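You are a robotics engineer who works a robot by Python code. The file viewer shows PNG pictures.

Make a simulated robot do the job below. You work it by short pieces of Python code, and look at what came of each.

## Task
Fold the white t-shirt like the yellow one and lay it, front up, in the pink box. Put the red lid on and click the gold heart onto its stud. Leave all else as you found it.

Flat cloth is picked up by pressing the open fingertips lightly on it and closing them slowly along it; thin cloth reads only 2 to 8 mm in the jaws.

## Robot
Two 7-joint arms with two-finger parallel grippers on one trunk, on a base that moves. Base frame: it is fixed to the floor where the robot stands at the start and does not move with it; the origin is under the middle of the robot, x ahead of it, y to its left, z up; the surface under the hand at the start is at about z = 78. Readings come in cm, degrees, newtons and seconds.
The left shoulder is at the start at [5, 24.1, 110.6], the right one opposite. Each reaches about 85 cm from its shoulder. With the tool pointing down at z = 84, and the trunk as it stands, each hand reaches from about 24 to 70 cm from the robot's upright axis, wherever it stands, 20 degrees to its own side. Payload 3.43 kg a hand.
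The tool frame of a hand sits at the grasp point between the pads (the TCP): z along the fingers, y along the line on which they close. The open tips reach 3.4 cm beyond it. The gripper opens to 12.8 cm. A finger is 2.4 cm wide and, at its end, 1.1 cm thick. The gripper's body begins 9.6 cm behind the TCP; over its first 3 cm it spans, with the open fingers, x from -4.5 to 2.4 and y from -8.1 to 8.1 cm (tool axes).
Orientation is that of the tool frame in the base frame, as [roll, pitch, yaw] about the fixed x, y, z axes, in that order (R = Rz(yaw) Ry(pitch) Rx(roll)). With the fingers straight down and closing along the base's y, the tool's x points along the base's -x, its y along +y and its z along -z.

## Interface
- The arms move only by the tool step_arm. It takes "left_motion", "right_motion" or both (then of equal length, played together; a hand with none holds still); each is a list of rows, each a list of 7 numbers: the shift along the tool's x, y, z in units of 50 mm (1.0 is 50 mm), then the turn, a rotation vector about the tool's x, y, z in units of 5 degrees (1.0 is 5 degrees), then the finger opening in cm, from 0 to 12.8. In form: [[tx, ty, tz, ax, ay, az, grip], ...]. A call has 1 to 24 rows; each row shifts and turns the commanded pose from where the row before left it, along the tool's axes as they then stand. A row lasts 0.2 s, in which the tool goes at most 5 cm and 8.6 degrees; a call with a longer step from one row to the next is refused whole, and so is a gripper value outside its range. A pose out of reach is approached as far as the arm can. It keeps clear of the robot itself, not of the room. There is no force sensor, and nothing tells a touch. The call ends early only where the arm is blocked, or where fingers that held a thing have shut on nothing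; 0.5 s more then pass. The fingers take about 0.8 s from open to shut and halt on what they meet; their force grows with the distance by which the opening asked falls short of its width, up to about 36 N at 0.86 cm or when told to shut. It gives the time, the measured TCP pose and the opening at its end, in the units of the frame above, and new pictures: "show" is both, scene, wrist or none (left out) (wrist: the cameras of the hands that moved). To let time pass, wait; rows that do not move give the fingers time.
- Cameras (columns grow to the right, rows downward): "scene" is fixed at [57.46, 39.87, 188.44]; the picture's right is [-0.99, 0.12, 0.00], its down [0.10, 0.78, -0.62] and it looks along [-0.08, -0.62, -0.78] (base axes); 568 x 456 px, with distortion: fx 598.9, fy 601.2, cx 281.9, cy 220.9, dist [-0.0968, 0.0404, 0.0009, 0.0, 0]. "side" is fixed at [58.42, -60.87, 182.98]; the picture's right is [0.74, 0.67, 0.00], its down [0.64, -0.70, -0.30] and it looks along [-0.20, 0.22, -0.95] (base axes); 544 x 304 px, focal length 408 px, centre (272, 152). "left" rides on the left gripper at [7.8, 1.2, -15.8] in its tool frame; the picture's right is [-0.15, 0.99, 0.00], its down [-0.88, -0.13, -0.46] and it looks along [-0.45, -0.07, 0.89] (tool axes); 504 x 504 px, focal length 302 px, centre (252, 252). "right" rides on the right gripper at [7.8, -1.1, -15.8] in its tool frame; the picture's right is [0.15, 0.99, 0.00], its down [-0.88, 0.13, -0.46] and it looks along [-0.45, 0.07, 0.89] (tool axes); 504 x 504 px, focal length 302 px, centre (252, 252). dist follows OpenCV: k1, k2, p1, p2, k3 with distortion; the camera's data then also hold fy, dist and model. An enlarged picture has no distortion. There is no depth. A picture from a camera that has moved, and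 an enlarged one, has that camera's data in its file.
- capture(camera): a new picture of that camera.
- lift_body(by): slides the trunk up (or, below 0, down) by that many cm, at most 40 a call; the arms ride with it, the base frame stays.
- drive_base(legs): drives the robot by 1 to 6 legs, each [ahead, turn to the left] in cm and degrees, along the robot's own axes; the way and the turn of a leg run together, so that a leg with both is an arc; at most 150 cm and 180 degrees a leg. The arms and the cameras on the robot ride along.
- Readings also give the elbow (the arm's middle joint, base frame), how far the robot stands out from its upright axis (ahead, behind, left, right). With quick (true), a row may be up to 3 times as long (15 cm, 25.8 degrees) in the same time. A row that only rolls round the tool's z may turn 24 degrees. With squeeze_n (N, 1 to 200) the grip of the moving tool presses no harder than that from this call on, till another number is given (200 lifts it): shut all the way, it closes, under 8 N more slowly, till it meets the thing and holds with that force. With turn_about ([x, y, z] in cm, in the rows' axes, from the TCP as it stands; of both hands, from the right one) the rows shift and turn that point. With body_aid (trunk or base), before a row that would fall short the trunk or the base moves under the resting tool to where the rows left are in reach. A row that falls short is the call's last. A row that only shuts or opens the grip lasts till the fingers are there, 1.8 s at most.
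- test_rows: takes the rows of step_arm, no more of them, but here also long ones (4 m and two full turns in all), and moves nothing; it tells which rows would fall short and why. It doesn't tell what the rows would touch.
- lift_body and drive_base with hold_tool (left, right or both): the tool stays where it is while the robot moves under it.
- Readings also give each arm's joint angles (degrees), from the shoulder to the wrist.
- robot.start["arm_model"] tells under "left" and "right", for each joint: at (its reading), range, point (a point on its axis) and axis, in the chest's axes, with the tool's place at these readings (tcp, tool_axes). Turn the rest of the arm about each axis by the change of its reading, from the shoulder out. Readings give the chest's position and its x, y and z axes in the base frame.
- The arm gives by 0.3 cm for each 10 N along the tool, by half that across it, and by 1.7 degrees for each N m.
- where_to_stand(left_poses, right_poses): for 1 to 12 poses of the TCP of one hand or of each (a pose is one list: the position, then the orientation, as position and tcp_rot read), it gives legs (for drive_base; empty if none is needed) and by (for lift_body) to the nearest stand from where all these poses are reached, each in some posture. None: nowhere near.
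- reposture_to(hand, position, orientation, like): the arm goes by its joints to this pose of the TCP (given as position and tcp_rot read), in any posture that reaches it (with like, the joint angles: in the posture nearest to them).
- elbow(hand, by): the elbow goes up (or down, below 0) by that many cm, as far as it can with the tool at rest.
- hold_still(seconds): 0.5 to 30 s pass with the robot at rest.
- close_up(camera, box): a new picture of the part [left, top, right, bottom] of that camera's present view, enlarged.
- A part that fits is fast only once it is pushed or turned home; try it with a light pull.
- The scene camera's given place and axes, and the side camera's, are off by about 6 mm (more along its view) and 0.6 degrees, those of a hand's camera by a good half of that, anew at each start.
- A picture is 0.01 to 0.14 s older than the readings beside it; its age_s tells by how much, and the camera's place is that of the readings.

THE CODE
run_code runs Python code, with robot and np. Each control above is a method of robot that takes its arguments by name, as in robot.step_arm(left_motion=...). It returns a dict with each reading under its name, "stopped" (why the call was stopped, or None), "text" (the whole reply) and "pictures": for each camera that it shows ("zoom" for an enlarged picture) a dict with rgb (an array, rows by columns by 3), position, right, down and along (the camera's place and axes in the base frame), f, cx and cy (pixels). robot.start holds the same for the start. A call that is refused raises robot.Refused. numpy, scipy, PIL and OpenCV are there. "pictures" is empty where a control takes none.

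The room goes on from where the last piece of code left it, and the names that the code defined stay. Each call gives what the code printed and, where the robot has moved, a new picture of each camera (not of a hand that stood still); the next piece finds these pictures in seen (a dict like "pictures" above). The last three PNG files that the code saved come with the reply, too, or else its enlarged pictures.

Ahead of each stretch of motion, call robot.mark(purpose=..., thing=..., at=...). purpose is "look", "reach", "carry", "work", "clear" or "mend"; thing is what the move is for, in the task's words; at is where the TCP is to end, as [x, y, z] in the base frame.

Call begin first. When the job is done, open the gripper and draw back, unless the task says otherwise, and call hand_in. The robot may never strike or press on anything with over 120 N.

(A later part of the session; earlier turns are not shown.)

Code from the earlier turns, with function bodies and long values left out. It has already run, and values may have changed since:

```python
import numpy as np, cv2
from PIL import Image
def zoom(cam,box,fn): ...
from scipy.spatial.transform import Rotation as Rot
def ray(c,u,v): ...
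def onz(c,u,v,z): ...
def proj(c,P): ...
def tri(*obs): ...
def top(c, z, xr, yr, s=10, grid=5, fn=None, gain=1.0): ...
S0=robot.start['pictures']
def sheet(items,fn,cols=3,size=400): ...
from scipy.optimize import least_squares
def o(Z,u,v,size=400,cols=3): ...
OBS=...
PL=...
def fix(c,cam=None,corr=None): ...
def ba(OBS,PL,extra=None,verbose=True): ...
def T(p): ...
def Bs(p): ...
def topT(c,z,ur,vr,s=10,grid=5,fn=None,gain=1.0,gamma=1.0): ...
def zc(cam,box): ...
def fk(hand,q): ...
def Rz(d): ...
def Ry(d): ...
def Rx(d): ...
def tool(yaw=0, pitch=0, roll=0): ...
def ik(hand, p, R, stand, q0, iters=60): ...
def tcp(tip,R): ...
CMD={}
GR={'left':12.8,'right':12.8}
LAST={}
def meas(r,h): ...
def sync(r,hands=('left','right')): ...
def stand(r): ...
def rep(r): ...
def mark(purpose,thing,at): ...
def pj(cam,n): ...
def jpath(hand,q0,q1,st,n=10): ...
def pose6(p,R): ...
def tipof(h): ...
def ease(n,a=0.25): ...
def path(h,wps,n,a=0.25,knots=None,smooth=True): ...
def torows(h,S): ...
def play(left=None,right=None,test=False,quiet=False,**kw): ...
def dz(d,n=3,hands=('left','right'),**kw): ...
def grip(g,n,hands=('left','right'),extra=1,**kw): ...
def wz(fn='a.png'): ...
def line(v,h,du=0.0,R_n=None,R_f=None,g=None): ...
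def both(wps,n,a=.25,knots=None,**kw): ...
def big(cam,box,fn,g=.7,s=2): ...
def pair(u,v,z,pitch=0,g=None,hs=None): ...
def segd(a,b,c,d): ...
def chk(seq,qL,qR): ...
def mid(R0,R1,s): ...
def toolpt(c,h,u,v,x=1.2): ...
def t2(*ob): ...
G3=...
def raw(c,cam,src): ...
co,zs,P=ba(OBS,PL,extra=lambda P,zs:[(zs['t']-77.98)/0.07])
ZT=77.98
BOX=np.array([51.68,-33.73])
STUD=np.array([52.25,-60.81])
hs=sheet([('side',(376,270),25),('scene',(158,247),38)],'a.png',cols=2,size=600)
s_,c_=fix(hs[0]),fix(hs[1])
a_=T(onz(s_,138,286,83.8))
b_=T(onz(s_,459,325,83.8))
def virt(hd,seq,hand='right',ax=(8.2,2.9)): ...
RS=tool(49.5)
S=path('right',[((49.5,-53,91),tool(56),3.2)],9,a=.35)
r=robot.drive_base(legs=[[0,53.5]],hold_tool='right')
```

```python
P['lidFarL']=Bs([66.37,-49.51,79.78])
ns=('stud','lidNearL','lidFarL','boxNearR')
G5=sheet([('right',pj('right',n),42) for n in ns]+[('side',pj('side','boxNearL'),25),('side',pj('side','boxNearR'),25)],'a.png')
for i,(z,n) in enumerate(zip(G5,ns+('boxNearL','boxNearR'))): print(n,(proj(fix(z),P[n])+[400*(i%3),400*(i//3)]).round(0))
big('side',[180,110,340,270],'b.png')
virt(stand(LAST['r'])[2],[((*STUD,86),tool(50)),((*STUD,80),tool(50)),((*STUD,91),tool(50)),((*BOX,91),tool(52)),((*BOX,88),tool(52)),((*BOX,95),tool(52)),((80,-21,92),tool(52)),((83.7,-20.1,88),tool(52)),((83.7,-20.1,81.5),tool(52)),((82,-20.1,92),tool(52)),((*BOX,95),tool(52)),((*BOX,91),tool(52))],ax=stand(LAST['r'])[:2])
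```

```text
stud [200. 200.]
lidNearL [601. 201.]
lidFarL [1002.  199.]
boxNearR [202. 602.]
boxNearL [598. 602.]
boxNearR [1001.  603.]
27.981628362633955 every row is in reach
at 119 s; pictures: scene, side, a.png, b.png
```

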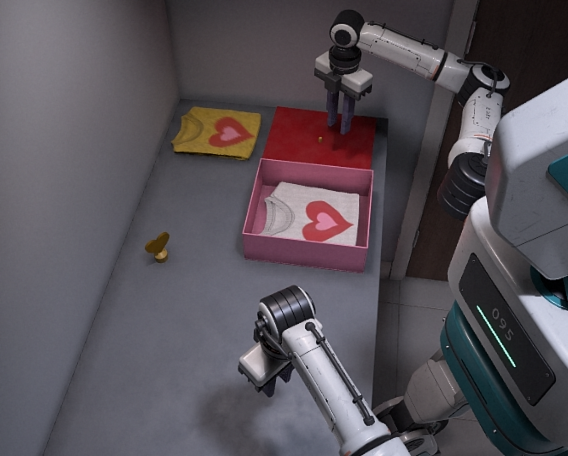

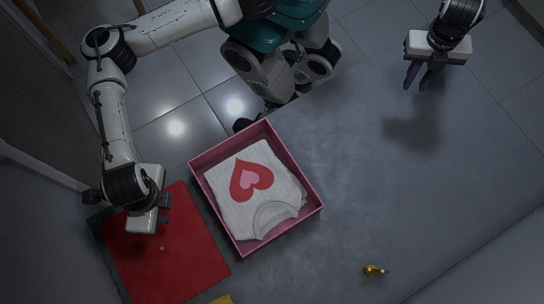

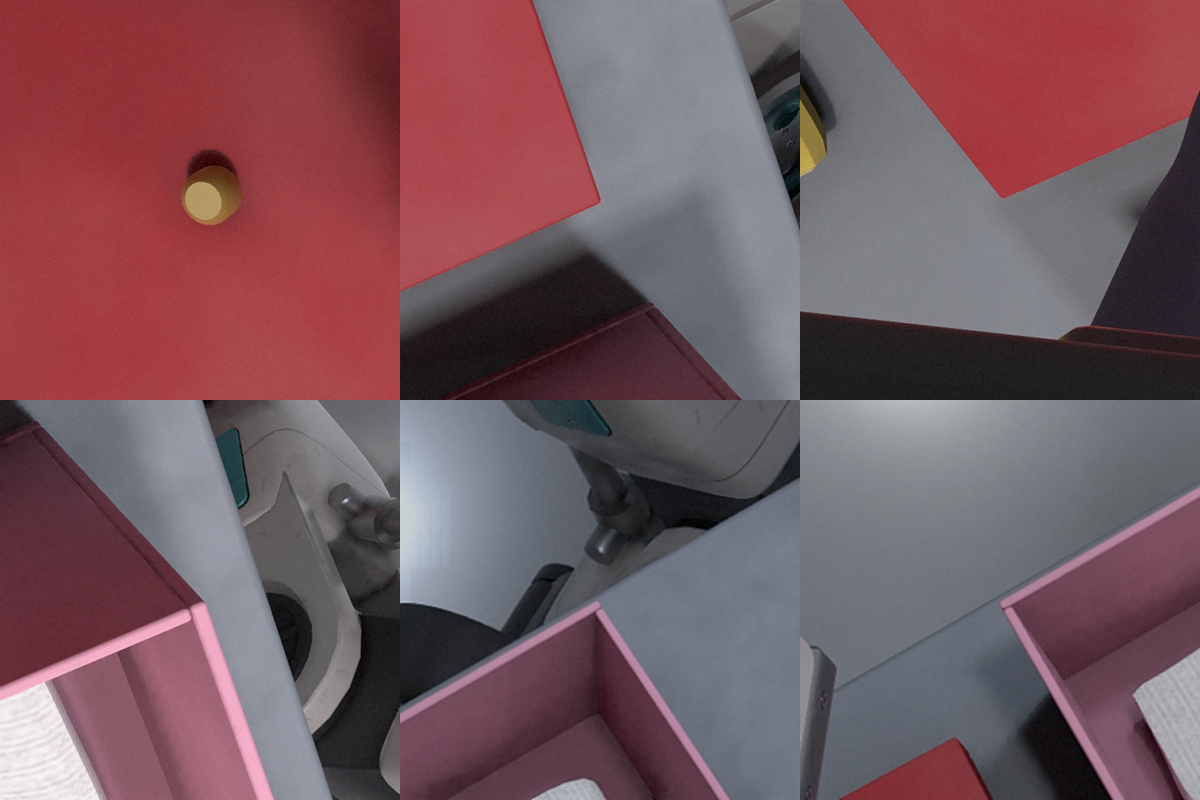

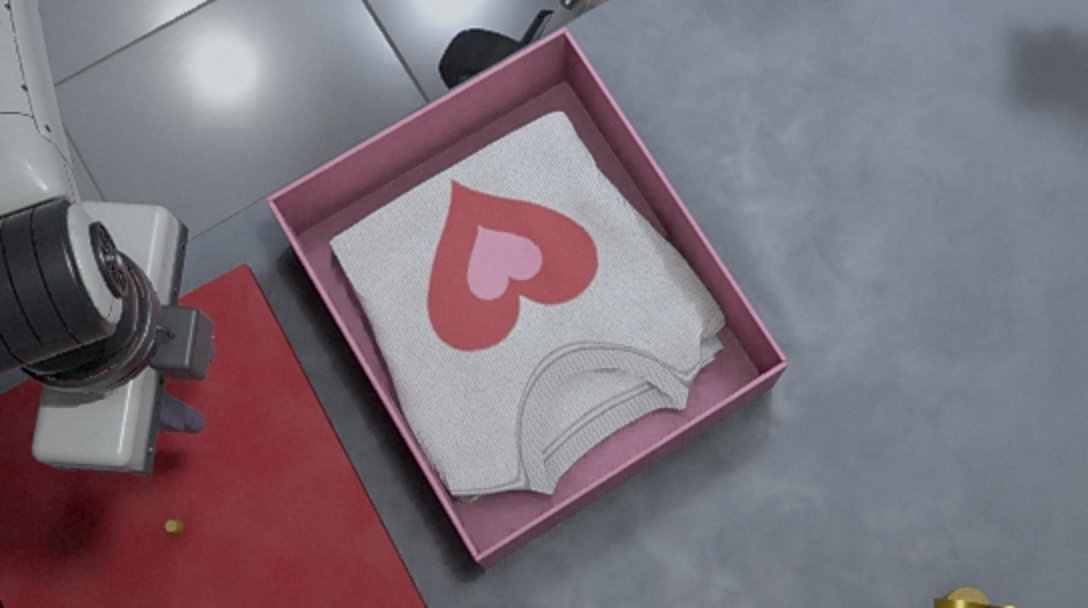

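```python
OBS['stud'].append(o(G5,203,201));OBS['lidNearL'].append(o(G5,601,203));OBS['boxNearR'].append(o(G5,205,602))
OBS['lidFarL']=[o(G5,1003,198),o(G3,203,603)];PL['lidFarL']=('l',0)
co,zs,P=ba(OBS,PL,extra=lambda P,zs:[(zs['t']-77.98)/0.07],verbose=False);CORR=co;print(zs)
for n in ('boxFarL','boxFarR','boxNearR','boxNearL','stud','lidNearL','lidNearR','lidFarL','hnotch'): print(n,T(P[n]).round(2))
STUD=T(P['stud'])[:2];ZL=zs['l']
S=path('right',[((STUD[0]-.4,STUD[1]+.6,85),RS,3.0),((*STUD,82),RS,3.0),((*STUD,ZL+0.15),RS,3.0)],12,a=.3,knots=[6,8.5,11])
r=play(right=S)
big('right',[190,150,310,270],'a.png');big('scene',[285,100,365,170],'b.png')
```

```text
{'b': np.float64(87.49356327254836), 'l': np.float64(79.80024846246286), 't': np.float64(78.03356404876806)}
boxFarL [ 64.93 -22.44  87.49]
boxFarR [ 64.91 -45.    87.5 ]
boxNearR [ 38.45 -45.02  87.47]
boxNearL [ 38.43 -22.46  87.51]
stud [ 52.23 -60.78  81.24]
lidNearL [ 38.93 -48.6   79.8 ]
lidNearR [ 38.12 -72.03  79.81]
lidFarL [ 66.35 -49.52  79.8 ]
hnotch [ 83.67 -20.13  84.39]
t 121.4 stopped None stand [  8.2   2.9  28.  115.7]
  left tip [52.41 11.74 92.05] gap 2.67 dev [0.   0.02 0.  ] [0. 0. 0.] q [94.1, -6.0, -88.9, 75.2, 92.2, -86.1, 15.2] elb [ 31.  36. 118.]
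  right tip [ 52.28 -60.79  79.92] gap 3.02 dev [ 0.05 -0.02 -0.03] [0.3 0.  0.1] q [103.6, 118.2, -109.6, 64.3, 87.7, -80.5, -74.3] elb [ 26. -47. 112.]
at 121 s; pictures: scene, right, side, a.png, b.png
```

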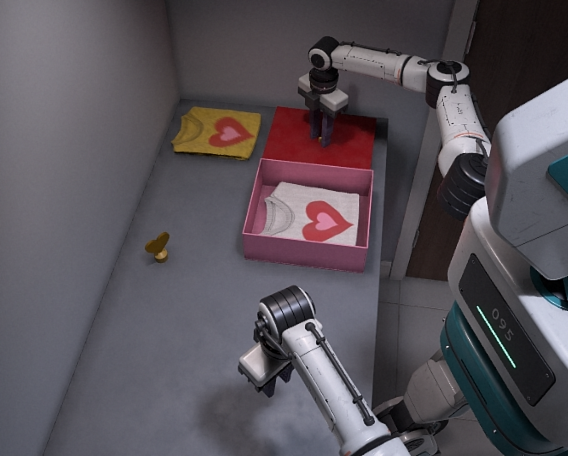

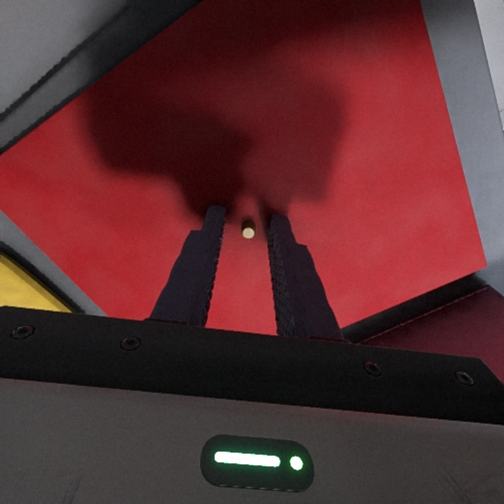

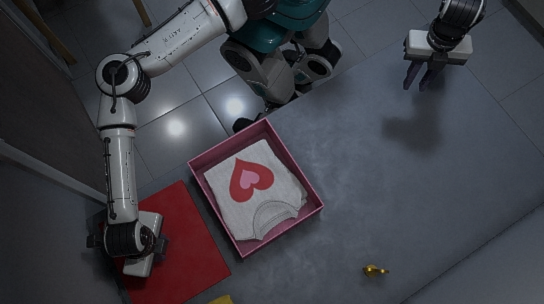

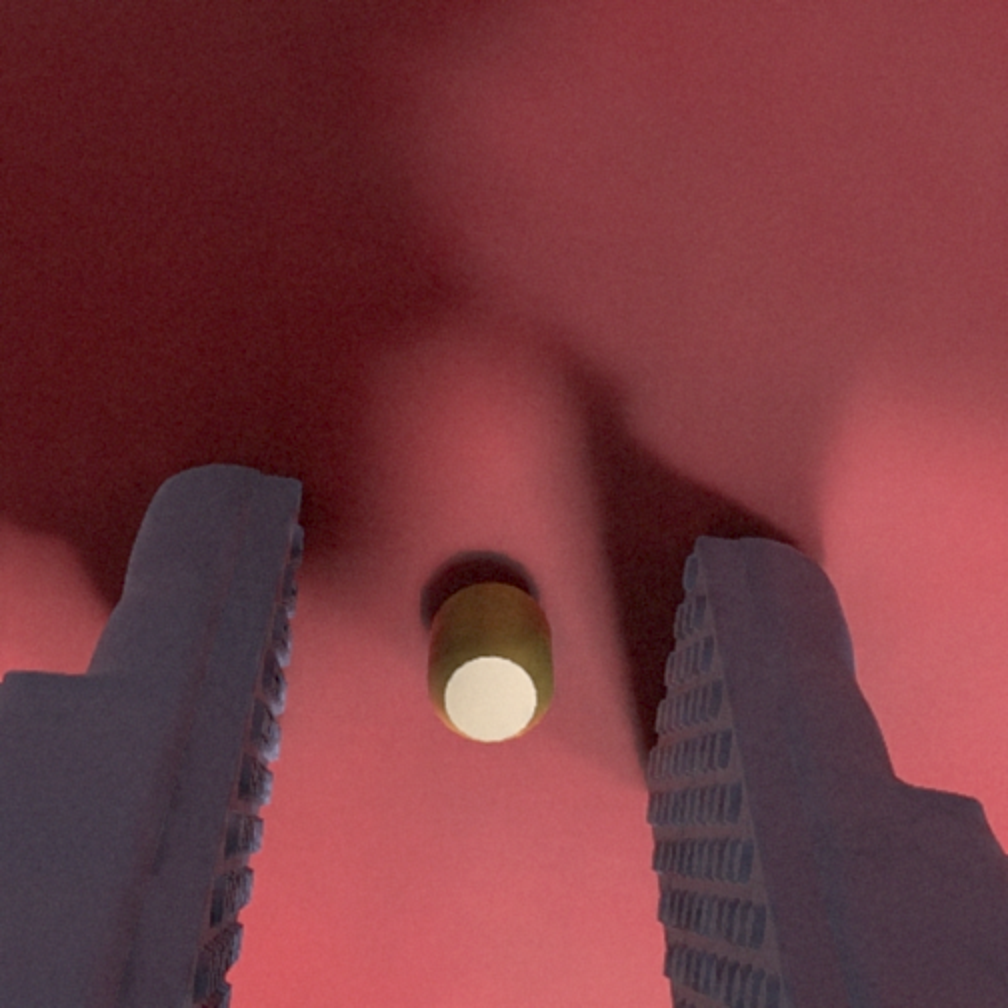

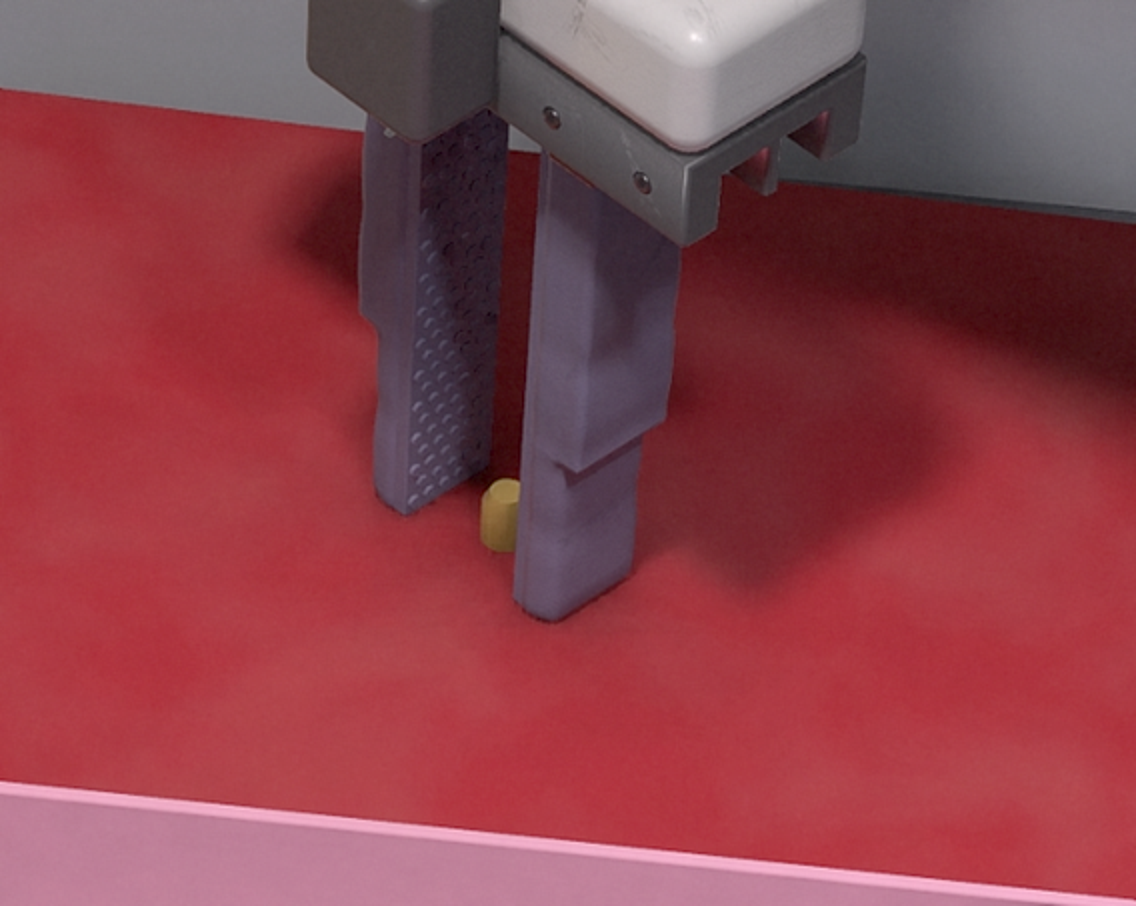

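```python
t0=tipof('right');R0=CMD['right'][1]
r=play(right=[(t0,R0,1.3),(t0,R0,0)])
if r['right_finger_gap']>0.5:
    mark('carry','red lid, onto the pink box',tcp((*BOX,88),RS))
    S=path('right',[(t0+[0,0,8],None,None),(t0+[0,1.0,11.3],tool(50),None)],12,a=.35)
    r=play(right=S)
big('scene',[230,60,410,210],'b.png');big('side',[75,150,275,304],'a.png')
```

```text
t 122.3 stopped None stand [  8.2   2.9  28.  115.7]
  left tip [52.41 11.73 92.05] gap 2.67 dev [0.01 0.01 0.  ] [0. 0. 0.] q [94.1, -6.0, -88.9, 75.2, 92.2, -86.1, 15.2] elb [ 31.  36. 118.]
  right tip [ 52.29 -60.79  79.92] gap 0.88 dev [ 0.06 -0.02 -0.03] [ 0.2 -0.1  0.1] q [103.6, 118.2, -109.6, 64.3, 87.7, -80.5, -74.2] elb [ 26. -47. 112.]
t 125.0 stopped stopped in row 12 (right hand): the held thing left the tool; the commanded pose is now the measured one stand [  8.2   2.9  28.  115.7]
  left tip [52.41 11.73 92.05] gap 2.67 dev [0.01 0.01 0.  ] [0. 0. 0.] q [94.1, -6.0, -88.9, 75.2, 92.2, -86.1, 15.2] elb [ 31.  36. 118.]
  right tip [ 52.21 -59.8   91.22] gap 0.0 dev [-0.02 -0.02 -0.03] [0.1 0.  0.1] q [95.7, 119.4, -85.9, 70.3, 84.4, -97.6, -71.7] elb [ 25. -47. 114.]
STOPPED t: 125.0
left_position: [53.43, -2.64, 95.43]
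left_tcp_rot: [180.0, 5.8, 126.1]
left_finger_gap: 2.67
left_joint angles: [94.1, -6.0, -88.9, 75.2, 92.2, -86.1, 15.2]
left_elbow: [39.5, 26.6, 117.9]
right_position: [34.04, -71.72, 94.62]
right_tcp_rot: [179.9, 0.1, -145.6]
right_finger_gap: 0.0
right_joint angles: [95.7, 119.4, -85.9, 70.3, 84.4, -97.6, -71.7]
right_elbow: [11.6, -52.1, 114.5]
right joints allow a turn about the tool's z of: [240.0, -100.0]
trunk travel left (down, up): [-32.8, 7.3]
robot x, y, heading: [8.9, 0.63, 12.2]
stands out: [50.0, 28.0, 30.0, 83.0]
chest position: [8.73, 0.57, 115.68]
chest axes: [[0.9772, 0.2123, 0.0], [-0.2123, 0.9772, 0.0001], [0.0, -0.0001, 1.0]]
stopped in row 12 (right hand): the held thing left the tool; the commanded pose is now the measured one
at 125 s; pictures: scene, right, side, b.png, a.png
```

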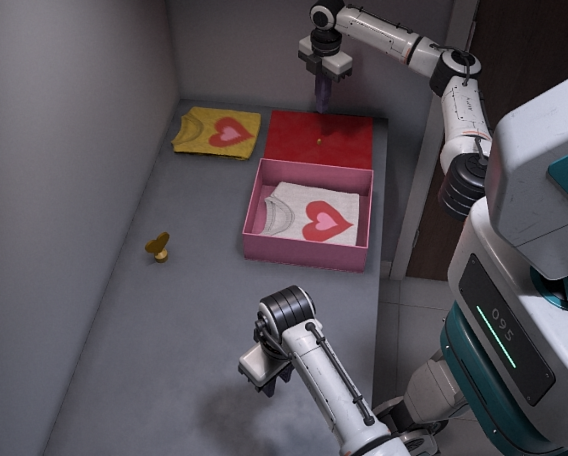

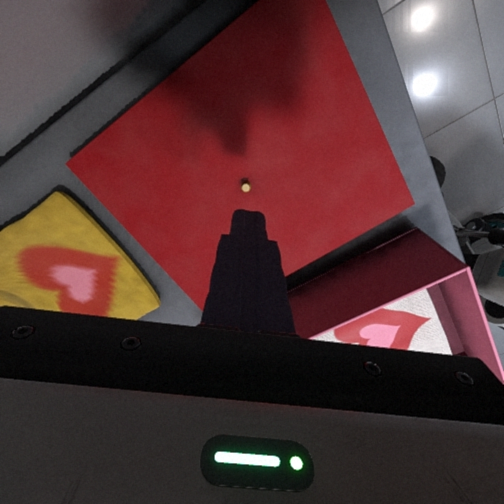

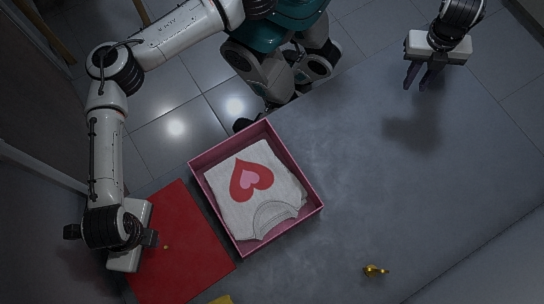

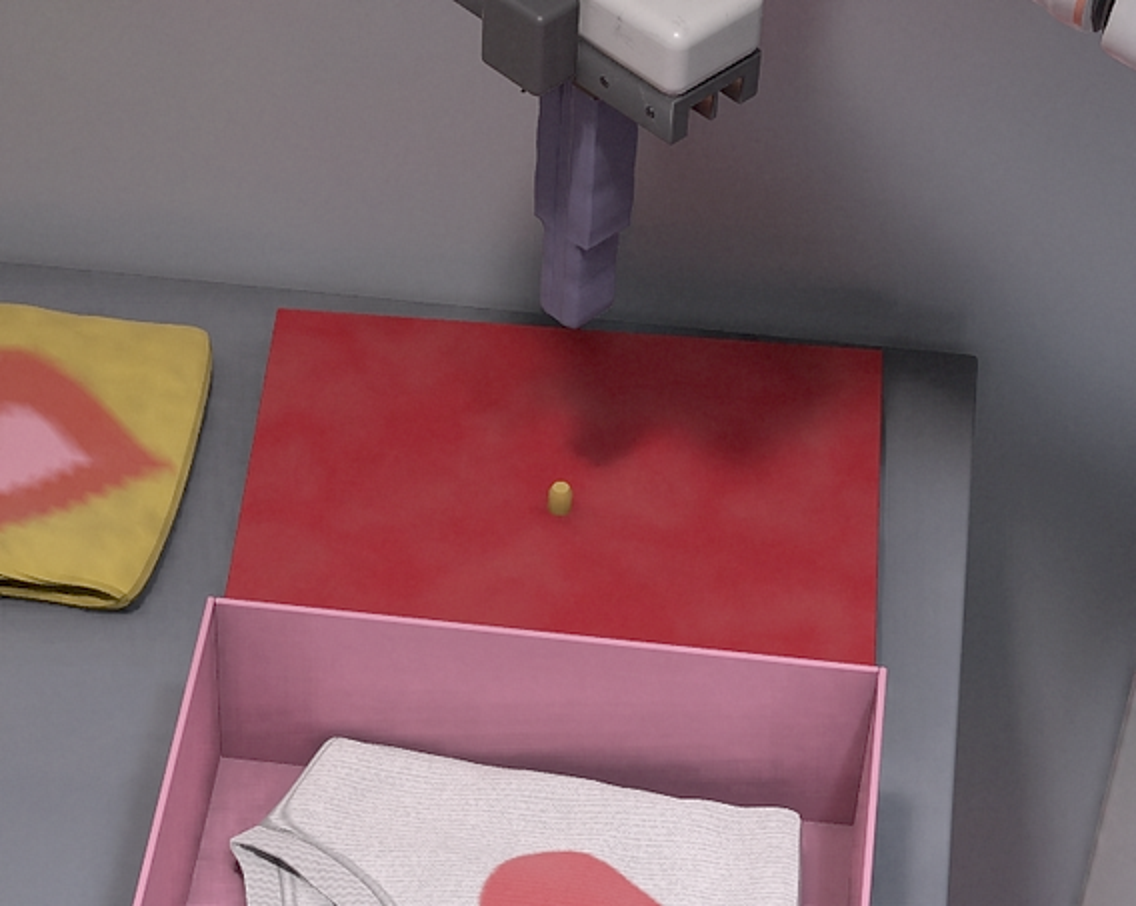

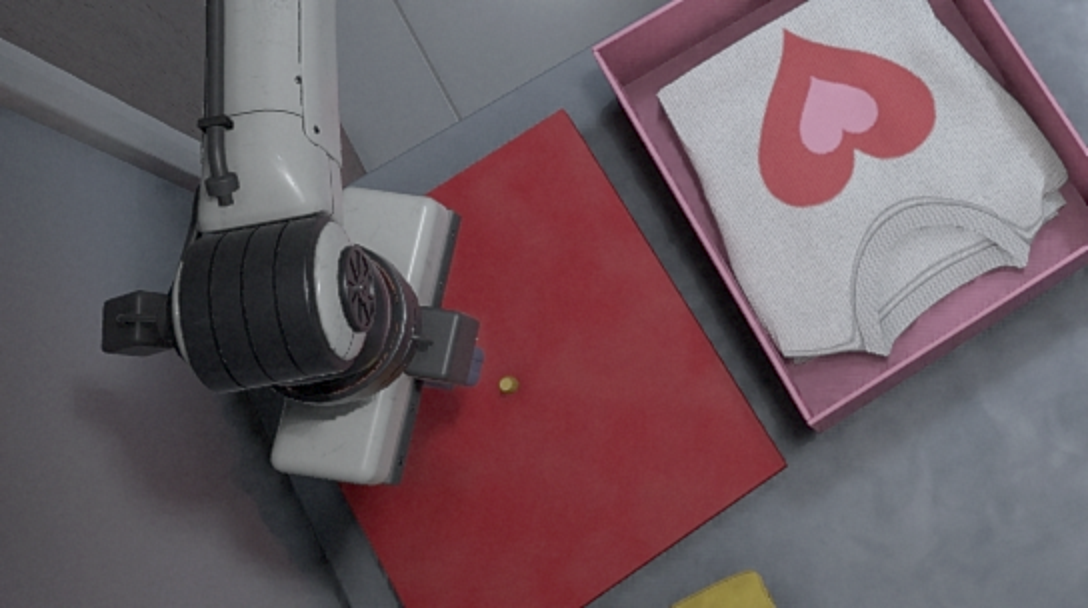

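```python
sync(r,('right',));GR['right']=0
G6=sheet([('right',(246,186),30),('right',(67,162),42),('right',(414,204),42),('scene',(319,141),20),('side',(166,246),14),('side',(236,268),25)],'a.png')
G7=sheet([('right',(468,268),36),('side',(181,179),25),('scene',(270,111),38),('scene',(373,118),38),('scene',(216,132),50),('side',(243,257),25)],'b.png')
print((proj(fix(G7[0]),P['boxNearR'])).round(0),(proj(fix(G7[5]),P['boxFarR'])+[800,400]).round(0))
```

```text
[203. 191.] [994. 602.]
at 125 s; pictures: a.png, b.png
```

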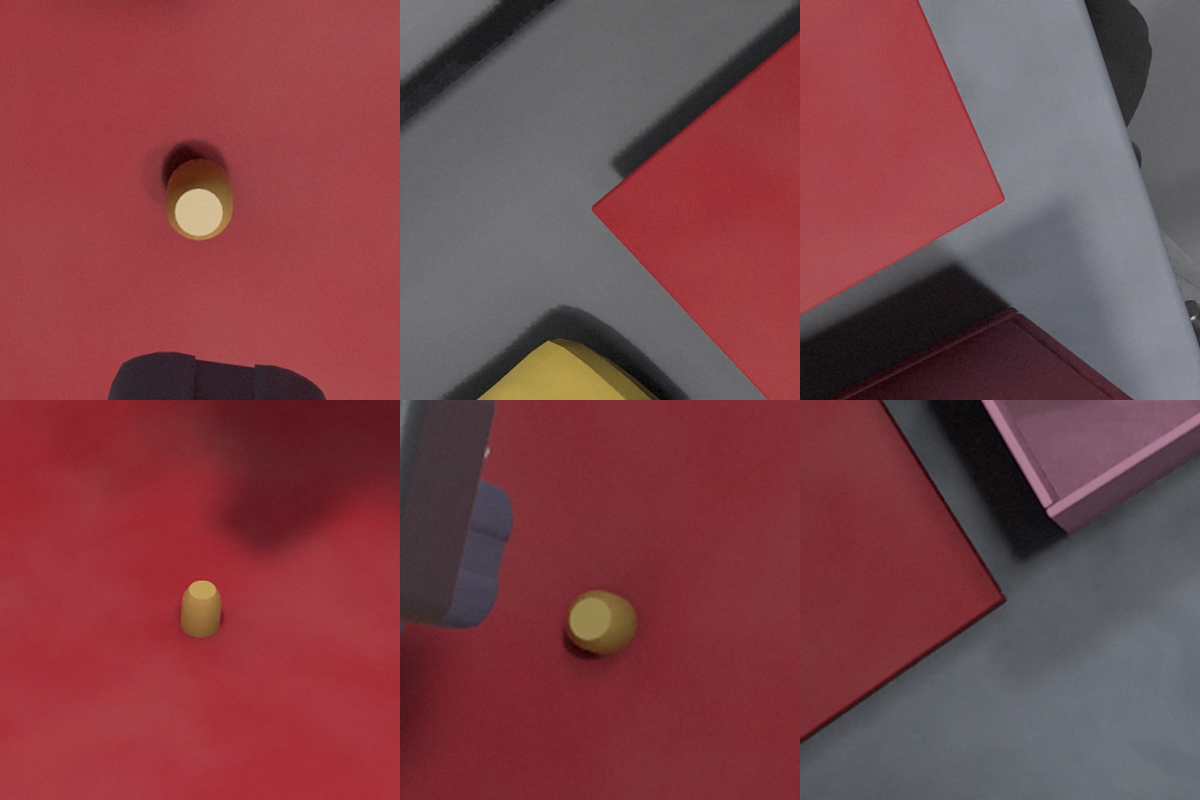

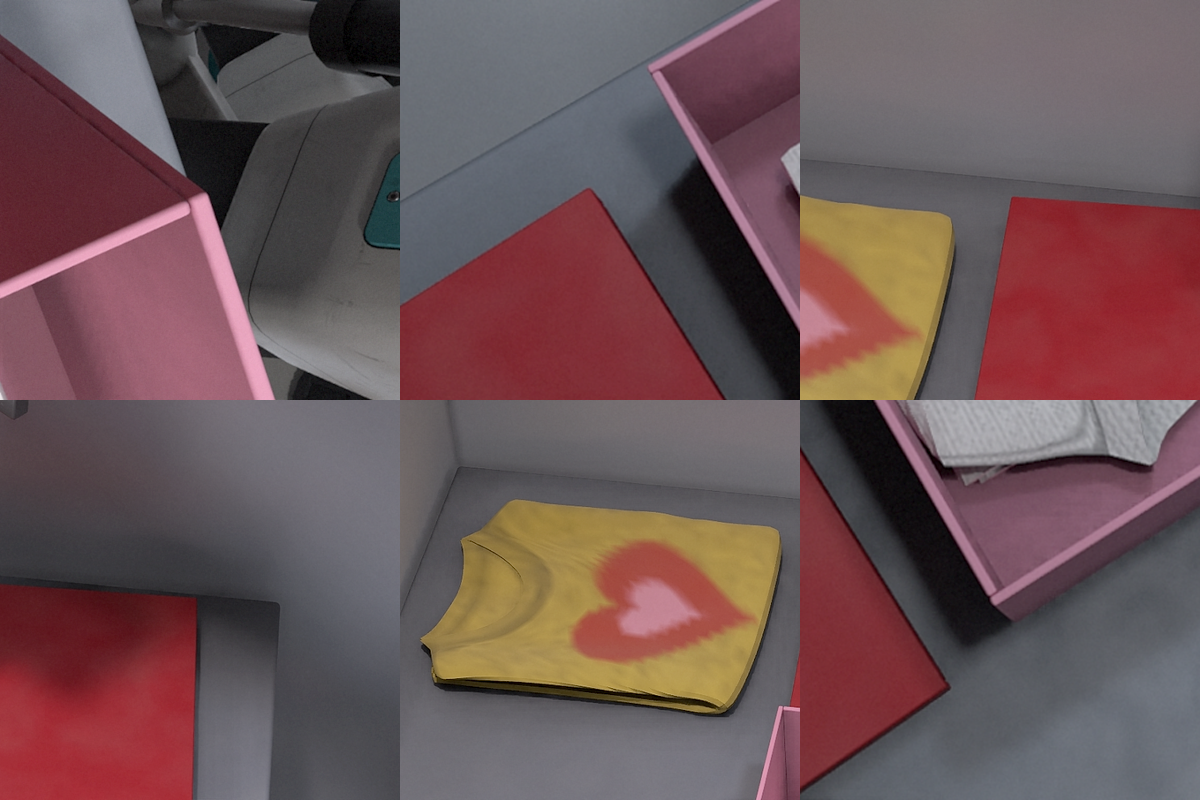

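```python
def f_(ob): return (fix(ob[0]),ob[1],ob[2])
stud,e=tri(f_(o(G6,199,212)),f_(o(G6,202,590)),f_(o(G6,591,619)));stud=T(stud);print('stud',stud,e)
fr,e=tri(f_(o(G6,591,208)),f_(o(G7,1012,197)));fr=T(fr);print('farR',fr,e)
nl,e=tri(f_(o(G6,1006,200)),f_(o(G7,590,187)));nl=T(nl);print('nearL',nl,e)
fl=T(onz(*f_(o(G6,1004,600)),ZL));nr=T(onz(*f_(o(G7,196,598)),ZL));print(fl,nr)
d=fr-nl;print('yaw diag',np.degrees(np.arctan2(d[1],d[0])+np.arctan2(23.45,27.44)),np.linalg.norm(d), 'yaw L',np.degrees(np.arctan2((fl-nl)[1],(fl-nl)[0])))
```

```text
stud [ 52.44 -59.92  81.14] [0.02, 0.01, 0.03]
farR [ 66.53 -71.02  79.94] [0.01, 0.01]
nearL [ 38.31 -48.8   79.94] [0.0, 0.0]
[ 65.72 -47.7   79.8 ] [ 39.23 -72.31  79.8 ]
yaw diag 2.298918528038334 35.91901701004733 yaw L 2.2956895433663966
at 125 s; pictures: none, as the robot has not moved
```

```python
from scipy.ndimage import map_coordinates
LX,LY,LH=27.42/2,23.45/2,1.8
def lidpts(x,cpos):
    R=Rot.from_euler('xyz',x[3:6],degrees=True).as_matrix();c=R.T@(cpos-x[:3]);out=[]
    for ax,sg in ((0,1),(0,-1),(1,1),(1,-1)):
        h=(LX,LY)[ax];l=(LY,LX)[ax];z=-LH if c[ax]*sg>h else 0
        for t in np.linspace(-l+.5,l-.5,40):
            p=np.zeros(3);p[ax]=sg*h;p[1-ax]=t;p[2]=z;d=np.zeros(3);d[1-ax]=1;n=np.zeros(3);n[ax]=sg
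            out.append((p,d,n))
    return np.array(out)
def w3(x,p): return Bs(p@Rot.from_euler('xyz',x[3:6],degrees=True).as_matrix().T+x[:3])
def lidfit(cams,x0,fn=None,ranges=(1.5,.6,.3),prior=None):
    x=np.array(x0,float)
    for rg in ranges:
        M=[]
        for c in cams:
            im=cv2.GaussianBlur(c['rgb'].astype(np.float32),(0,0),0.7);E=lidpts(x,T(c['position']))
            uv=proj(c,w3(x,E[:,0]));t=proj(c,w3(x,E[:,0]+.1*E[:,1]))-uv;t/=np.linalg.norm(t,axis=1)[:,None]
            n=np.stack([t[:,1],-t[:,0]],1);n*=np.sign(((proj(c,w3(x,E[:,0]+.1*E[:,2]))-uv)*n).sum(1))[:,None]
            sc_=c['f']/np.linalg.norm(w3(x,E[:,0])-c['position'],axis=1)
            for i in range(len(E)):
                L_=rg*sc_[i]+3;s=np.arange(-L_,L_,.25);q=uv[i]+s[:,None]*n[i]
                if q.min()<1 or q[:,0].max()>im.shape[1]-2 or q[:,1].max()>im.shape[0]-2: continue
                col=np.stack([map_coordinates(im[...,k],[q[:,1],q[:,0]],order=1) for k in range(3)],1)
                red=col[:,0]/(col[:,1]+col[:,2]+4);ins=red>1.3
                if not ins[:6].all() or ins[-8:].any(): continue
                j=np.where(ins)[0].max()
                if not ins[:j].all(): continue
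                a,b=col[max(j-8,0)],col[min(j+9,len(s)-1)];w=(col-b)@(a-b)/((a-b)@(a-b)+1e-6)
                ks=[k for k in range(max(j-8,0),min(j+9,len(s)-1)) if w[k]>=.5>w[k+1]]
                if not ks: continue
                k=ks[-1];ss=s[k]+.25*(w[k]-.5)/(w[k]-w[k+1]);M.append((c,E[i,0],uv[i]+ss*n[i],n[i],sc_[i]))
        grp=[(c,[m for m in M if m[0] is c]) for c in cams];grp=[(c,*[np.array([m[k] for m in ms]) for k in (1,2,3,4)]) for c,ms in grp if ms]
        xs=x.copy()
        def res(y): return np.concatenate([((proj(c,w3(y,p))-uv)*n).sum(1)/s/.03 for c,p,uv,n,s in grp]+[(y-xs)/np.array(prior or [1,1,1,2,2,2])])
        s=least_squares(res,x,loss='cauchy');x=s.x
    if fn:
        ims=[]
        for c in cams:
            im=c['rgb'].copy()
            for p in proj(c,w3(x,lidpts(x,T(c['position']))[:,0])): cv2.circle(im,(int(p[0]),int(p[1])),1,(0,255,255),-1)
            ims.append(cv2.copyMakeBorder(im,0,504-im.shape[0],0,0,0))
        Image.fromarray(np.hstack(ims)).save(fn)
    return x,[len(g[1]) for g in grp],round(float(np.median(abs(s.fun)))*.03,3)
def cap(cam): c=robot.capture(camera=cam)['pictures'][cam];c['cam']=cam;return fix(c)
def lidcams(x):
    cs=[]
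    pts=w3(np.array(x,float),np.array([[a*LX,b*LY,z] for a in(-1,1) for b in(-1,1) for z in (0,-LH)]))
    for cam,(W,H) in (('scene',(568,456)),('side',(544,304))):
        uv=proj(fix(S0[cam],cam),pts);lo=np.maximum(uv.min(0)-10,0);hi=np.minimum(uv.max(0)+10,[W,H]);cs.append(zc(cam,[*lo,*hi]))
    return cs+[cap('right')]
XL=np.array([*stud[:2],ZL,0,0,2.3])
XL,n_,e_=lidfit(lidcams(XL),XL,'a.png');print(XL,n_,e_)
```

```text
[ 52.47 -60.1   79.73  -0.29   0.01   2.26] [106, 91, 119] 0.017
at 125 s; pictures: a.png
```

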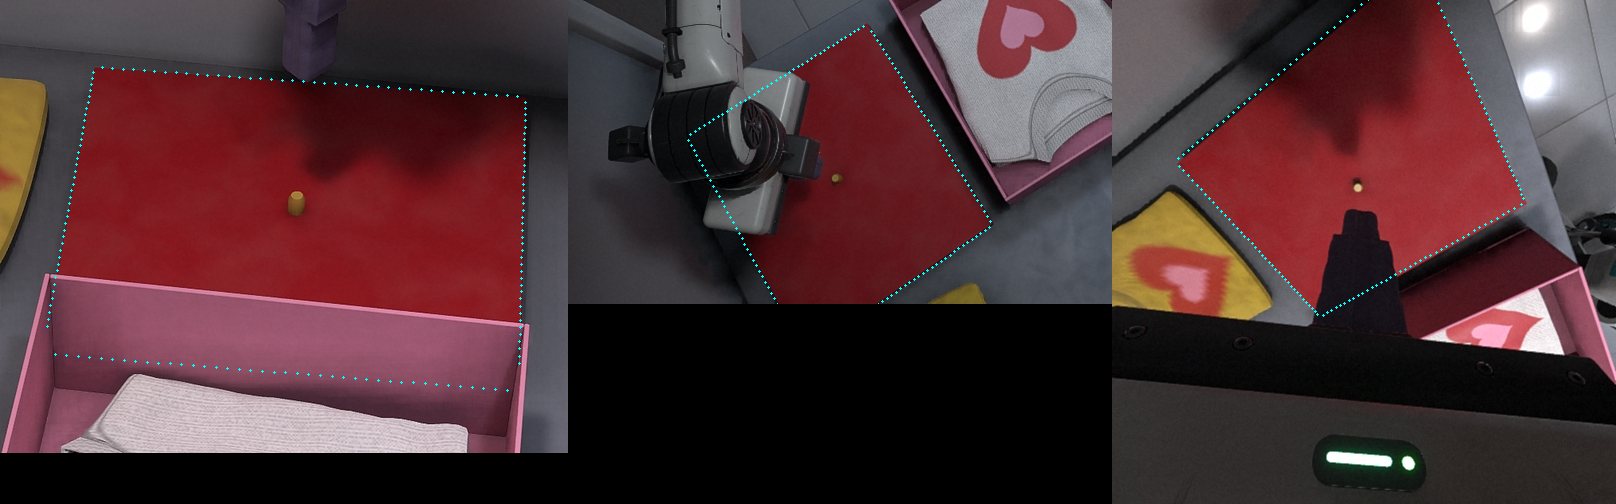

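```python
cs=lidcams(XL);best=[]
for LH in (1.2,1.5,1.8):
  for LY in (11.6,11.67,11.73):
    for LX in (13.62,13.7):
        x,n_,e_=lidfit(cs,[52.44,-59.92,79.8,0,0,2.3],ranges=(.4,));best.append((e_,LH,LY,LX,x))
for b in sorted(best,key=lambda b:b[0])[:8]: print(b)
```

```text
(0.019, 1.2, 11.67, 13.7, array([ 52.46, -60.  ,  79.8 ,  -0.57,   0.08,   2.26]))
(0.019, 1.8, 11.6, 13.7, array([ 52.46, -60.04,  79.8 ,  -0.71,   0.11,   2.21]))
(0.021, 1.2, 11.67, 13.62, array([ 52.41, -60.  ,  79.93,  -0.  ,  -0.14,   2.39]))
(0.021, 1.5, 11.6, 13.7, array([ 52.46, -60.04,  79.8 ,  -0.72,   0.1 ,   2.21]))
(0.021, 1.5, 11.73, 13.7, array([ 52.47, -60.09,  79.76,  -0.16,   0.02,   2.29]))
(0.021, 1.8, 11.73, 13.7, array([ 52.47, -60.1 ,  79.76,  -0.12,   0.02,   2.29]))
(0.022, 1.2, 11.6, 13.7, array([ 52.46, -60.04,  79.8 ,  -0.73,   0.11,   2.2 ]))
(0.022, 1.2, 11.73, 13.7, array([ 52.46, -60.07,  79.76,  -0.22,   0.02,   2.29]))
at 125 s; pictures: 263_zoom.png, 264_zoom.png
```

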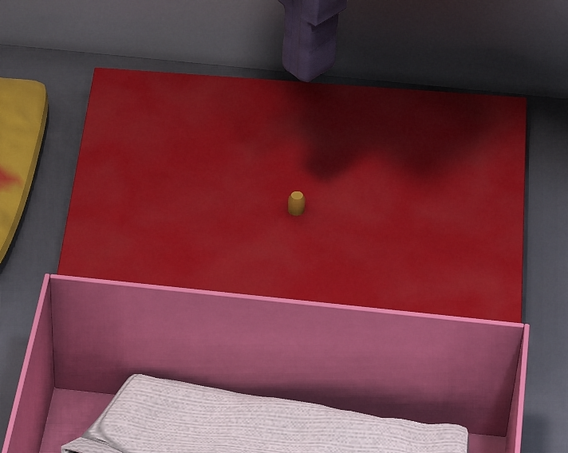

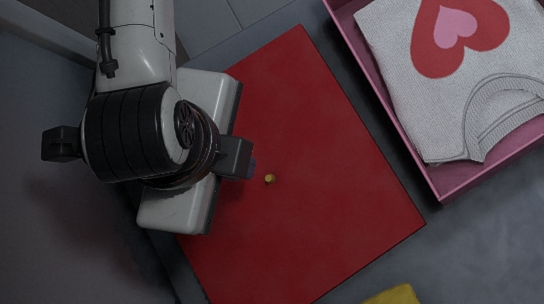

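```python
LH,LY,LX=1.8,11.73,13.7
STUD=np.array([52.44,-59.95]);RS=tool(53.8)
mark('mend','red lid, by its stud',tcp((*STUD,ZL),RS))
S=path('right',[((STUD[0],STUD[1],85.5),RS,2.6),((*STUD,ZL+0.02),RS,2.6)],9,a=.35)
r=play(right=S)
t0=tipof('right')
r=play(right=[(t0,RS,1.3),(t0,RS,0)],quiet=True);print('gap',r['right_finger_gap'])
def snap():
    q=robot.close_up(camera='right',box=[218,200,278,260]);z=q['pictures']['zoom'];z['cam']='right';return fix(z),cap('right'),q
sn=[snap()]
r=play(right=path('right',[(t0+[0,0,.8],None,None)],2,a=0))
sn.append(snap())
for i in range(2):
    r=robot.hold_still(seconds=1.0);print(r['t'],r['right_finger_gap'],r['stopped']);sn.append(snap())
for s in sn: print(s[2].get('t'),lidfit([s[1]],[*STUD,ZL+.4,0,0,2.3],prior=[.3,.3,1,3,3,5]))
Image.fromarray(np.hstack([(255*(s[0]['rgb']/255.)**.6).astype(np.uint8)[:,100:400] for s in sn])).save('a.png')
Image.fromarray(np.vstack([np.hstack([s[1]['rgb'] for s in sn[:2]]),np.hstack([s[1]['rgb'] for s in sn[2:]])])).save('b.png')
```

```text
t 127.2 stopped None stand [  8.2   2.9  28.  115.7]
  left tip [52.4  11.76 92.06] gap 2.67 dev [-0.01  0.04  0.01] [0. 0. 0.] q [94.1, -6.0, -88.9, 75.2, 92.2, -86.1, 15.2] elb [ 31.  36. 118.]
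  right tip [ 52.49 -59.97  79.91] gap 2.6 dev [ 0.06 -0.02  0.09] [0.1 0.2 0. ] q [101.8, 118.2, -109.4, 66.5, 88.5, -79.7, -76.5] elb [ 26. -47. 112.]
gap 0.88
t 129.3 stopped None stand [  8.3   2.9  28.  115.8]
  left tip [52.42 11.73 92.06] gap 2.67 dev [0.01 0.   0.01] [ 0.1 -0.1  0. ] q [94.0, -6.0, -89.0, 75.2, 92.2, -86.0, 15.2] elb [ 31.  36. 118.]
  right tip [ 52.47 -59.99  80.55] gap 0.88 dev [ 0.03 -0.04 -0.07] [0. 0. 0.] q [103.6, 118.9, -108.3, 67.2, 86.3, -81.6, -76.3] elb [ 26. -47. 112.]
130.3 0.88 None
131.3 0.88 None
None (array([ 52.5 , -59.98,  79.8 ,  -0.2 ,  -0.18,   2.34]), [81], 0.006)
None (array([ 52.49, -60.01,  80.47,  -0.26,  -0.18,   2.33]), [81], 0.005)
None (array([ 52.48, -59.99,  80.51,  -0.28,  -0.16,   2.33]), [81], 0.005)
None (array([ 52.5 , -59.97,  80.51,  -0.29,  -0.2 ,   2.35]), [81], 0.005)
at 131 s; pictures: scene, right, side, a.png, b.png
```

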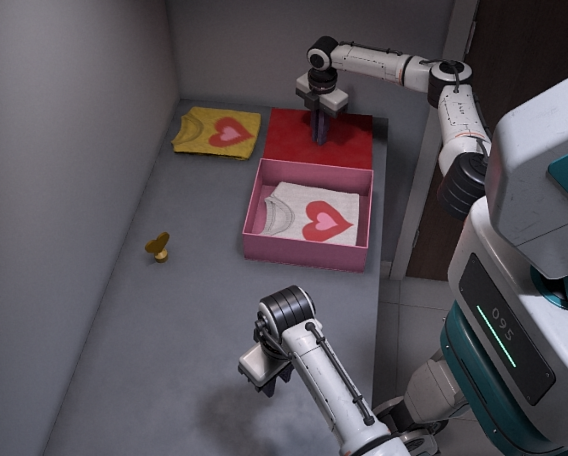

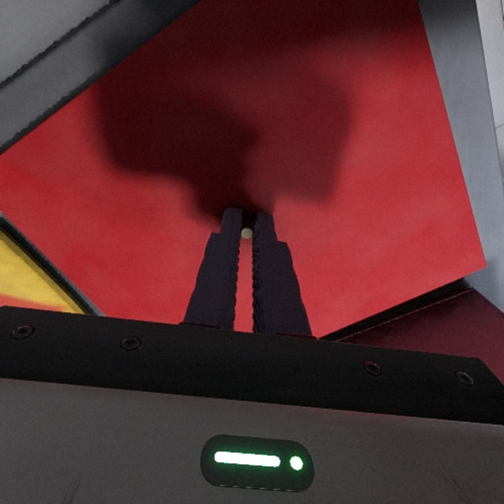

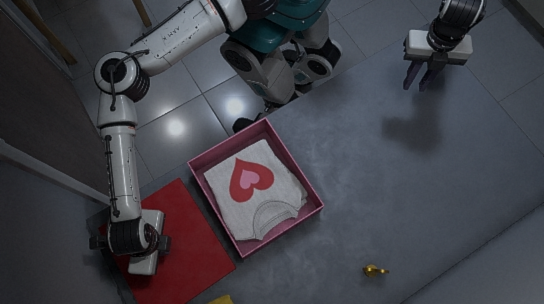

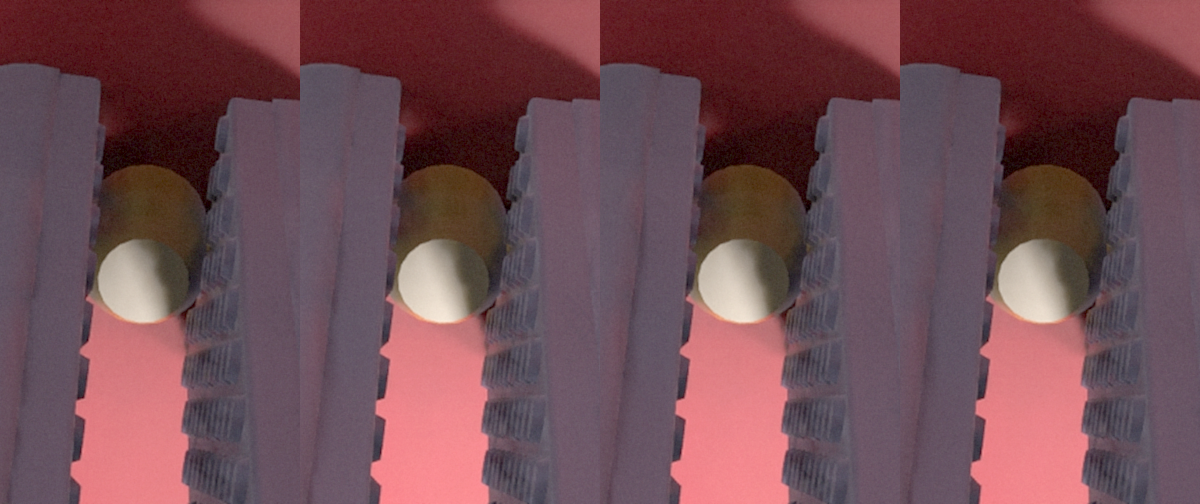

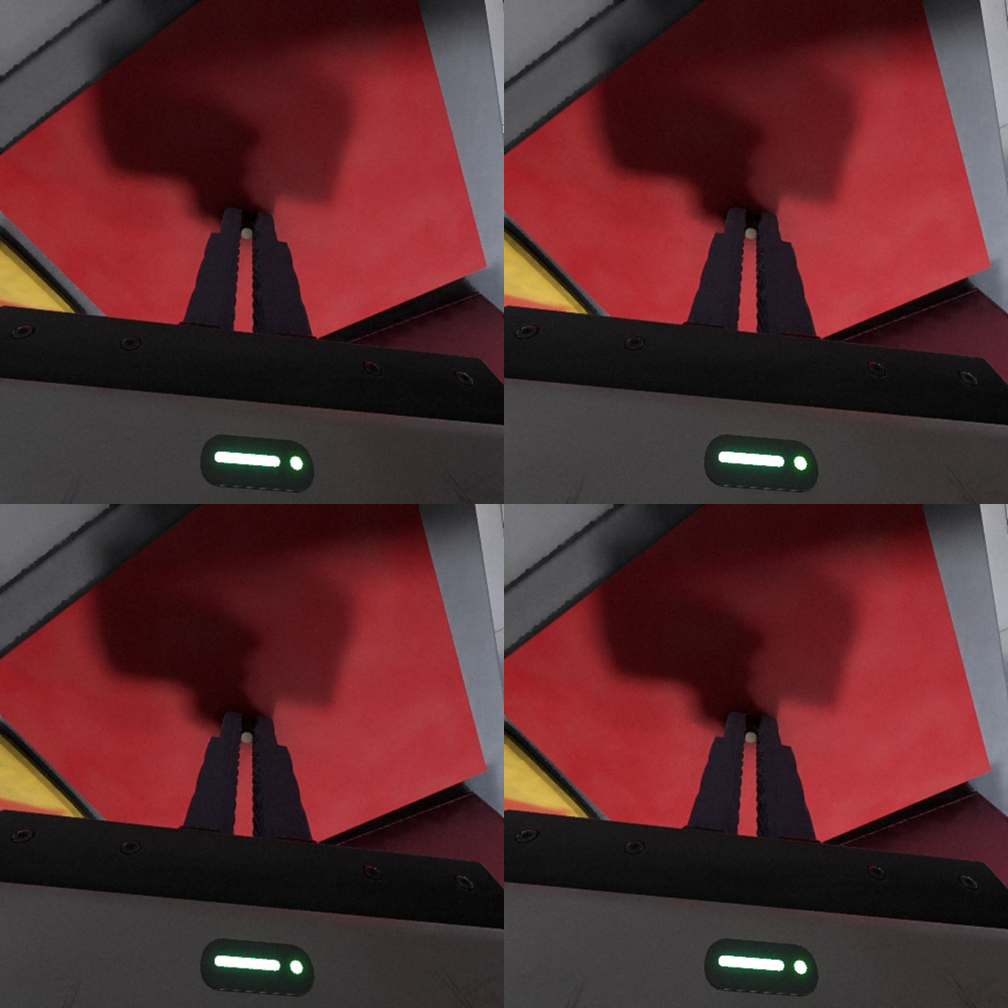

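```python
mark('carry','red lid, onto the pink box',tcp((*BOX,88),RS))
t1=np.array([*STUD,ZL+0.02+10.9])
r=play(right=path('right',[(t1,RS,None)],16,a=.3))
sn.append(snap())
print(lidfit([sn[-1][1]],[*STUD,ZL+10.8,0,0,2.3],prior=[.3,.3,1,3,3,5]))
Image.fromarray(np.hstack([(255*(s[0]['rgb']/255.)**.6).astype(np.uint8)[:,100:400] for s in sn[-2:]])).save('a.png')
```

```text
t 134.6 stopped None stand [  8.2   2.9  28.  115.8]
  left tip [52.41 11.73 92.05] gap 2.67 dev [0.01 0.01 0.  ] [0. 0. 0.] q [94.0, -6.0, -89.0, 75.3, 92.2, -86.0, 15.2] elb [ 31.  36. 118.]
  right tip [ 52.44 -60.01  90.67] gap 0.88 dev [ 0.   -0.06 -0.05] [0. 0. 0.] q [95.3, 119.0, -87.2, 69.5, 84.9, -96.1, -75.7] elb [ 26. -47. 115.]
(array([ 52.51, -60.03,  90.59,  -0.  ,   0.14,   2.45]), [78], 0.012)
at 135 s; pictures: scene, right, side, a.png
```

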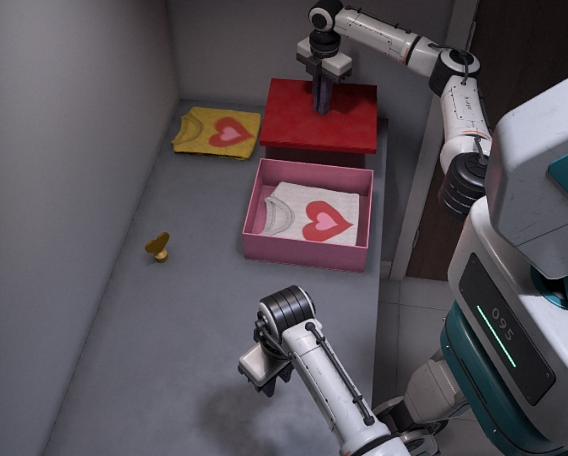

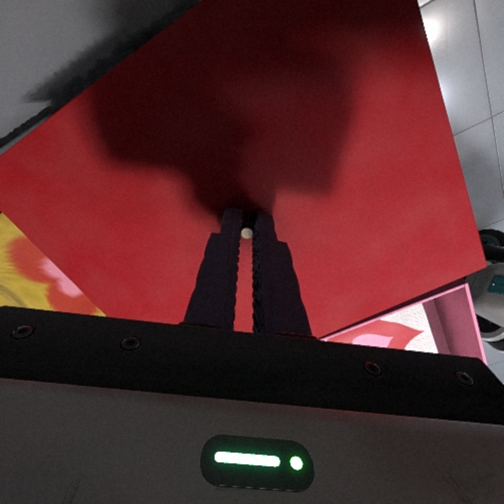

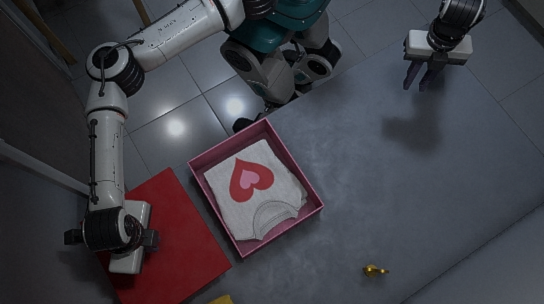

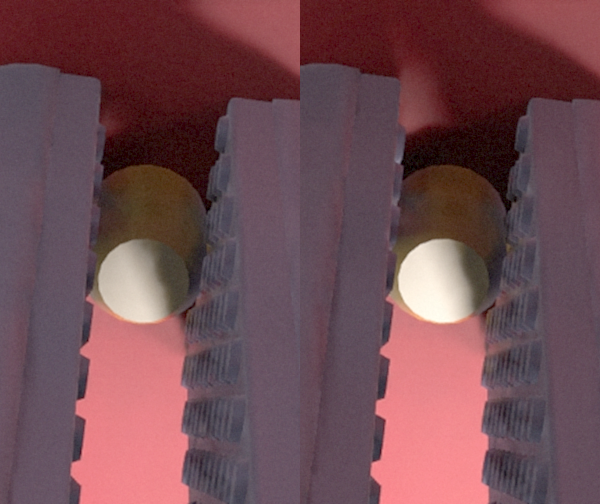

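```python
BOX=np.mean([T(P[n])[:2] for n in ('boxFarL','boxFarR','boxNearL','boxNearR')],0);print(BOX)
RB=tool(53.8-2.35)
S=path('right',[((BOX[0]+.05,BOX[1]-2.5,t1[2]),RB,None),((BOX[0]-.03,BOX[1],89.85),RB,None)],20,a=.3)
play(right=S,test=True)
r=play(right=S)
x0=[*BOX,89.7,0,0,0];cs=lidcams(x0);print(lidfit(cs,x0,'a.png'))
```

```text
[ 51.68 -33.73]
every row is in reach
t 139.0 stopped None stand [  8.2   2.9  28.  115.6]
  left tip [52.42 11.73 92.05] gap 2.67 dev [0.02 0.02 0.  ] [0. 0. 0.] q [94.1, -6.0, -88.9, 75.2, 92.3, -86.1, 15.2] elb [ 31.  36. 118.]
  right tip [ 51.68 -33.73  89.8 ] gap 0.88 dev [ 0.03  0.01 -0.05] [-0.1 -0.1 -0. ] q [97.4, 120.3, -91.9, 122.5, 89.2, -95.8, -21.2] elb [ 25. -47. 114.]
(array([ 51.71, -33.76,  89.68,  -0.11,  -0.12,  -0.11]), [142, 74, 91], 0.015)
at 139 s; pictures: scene, right, side, a.png
```

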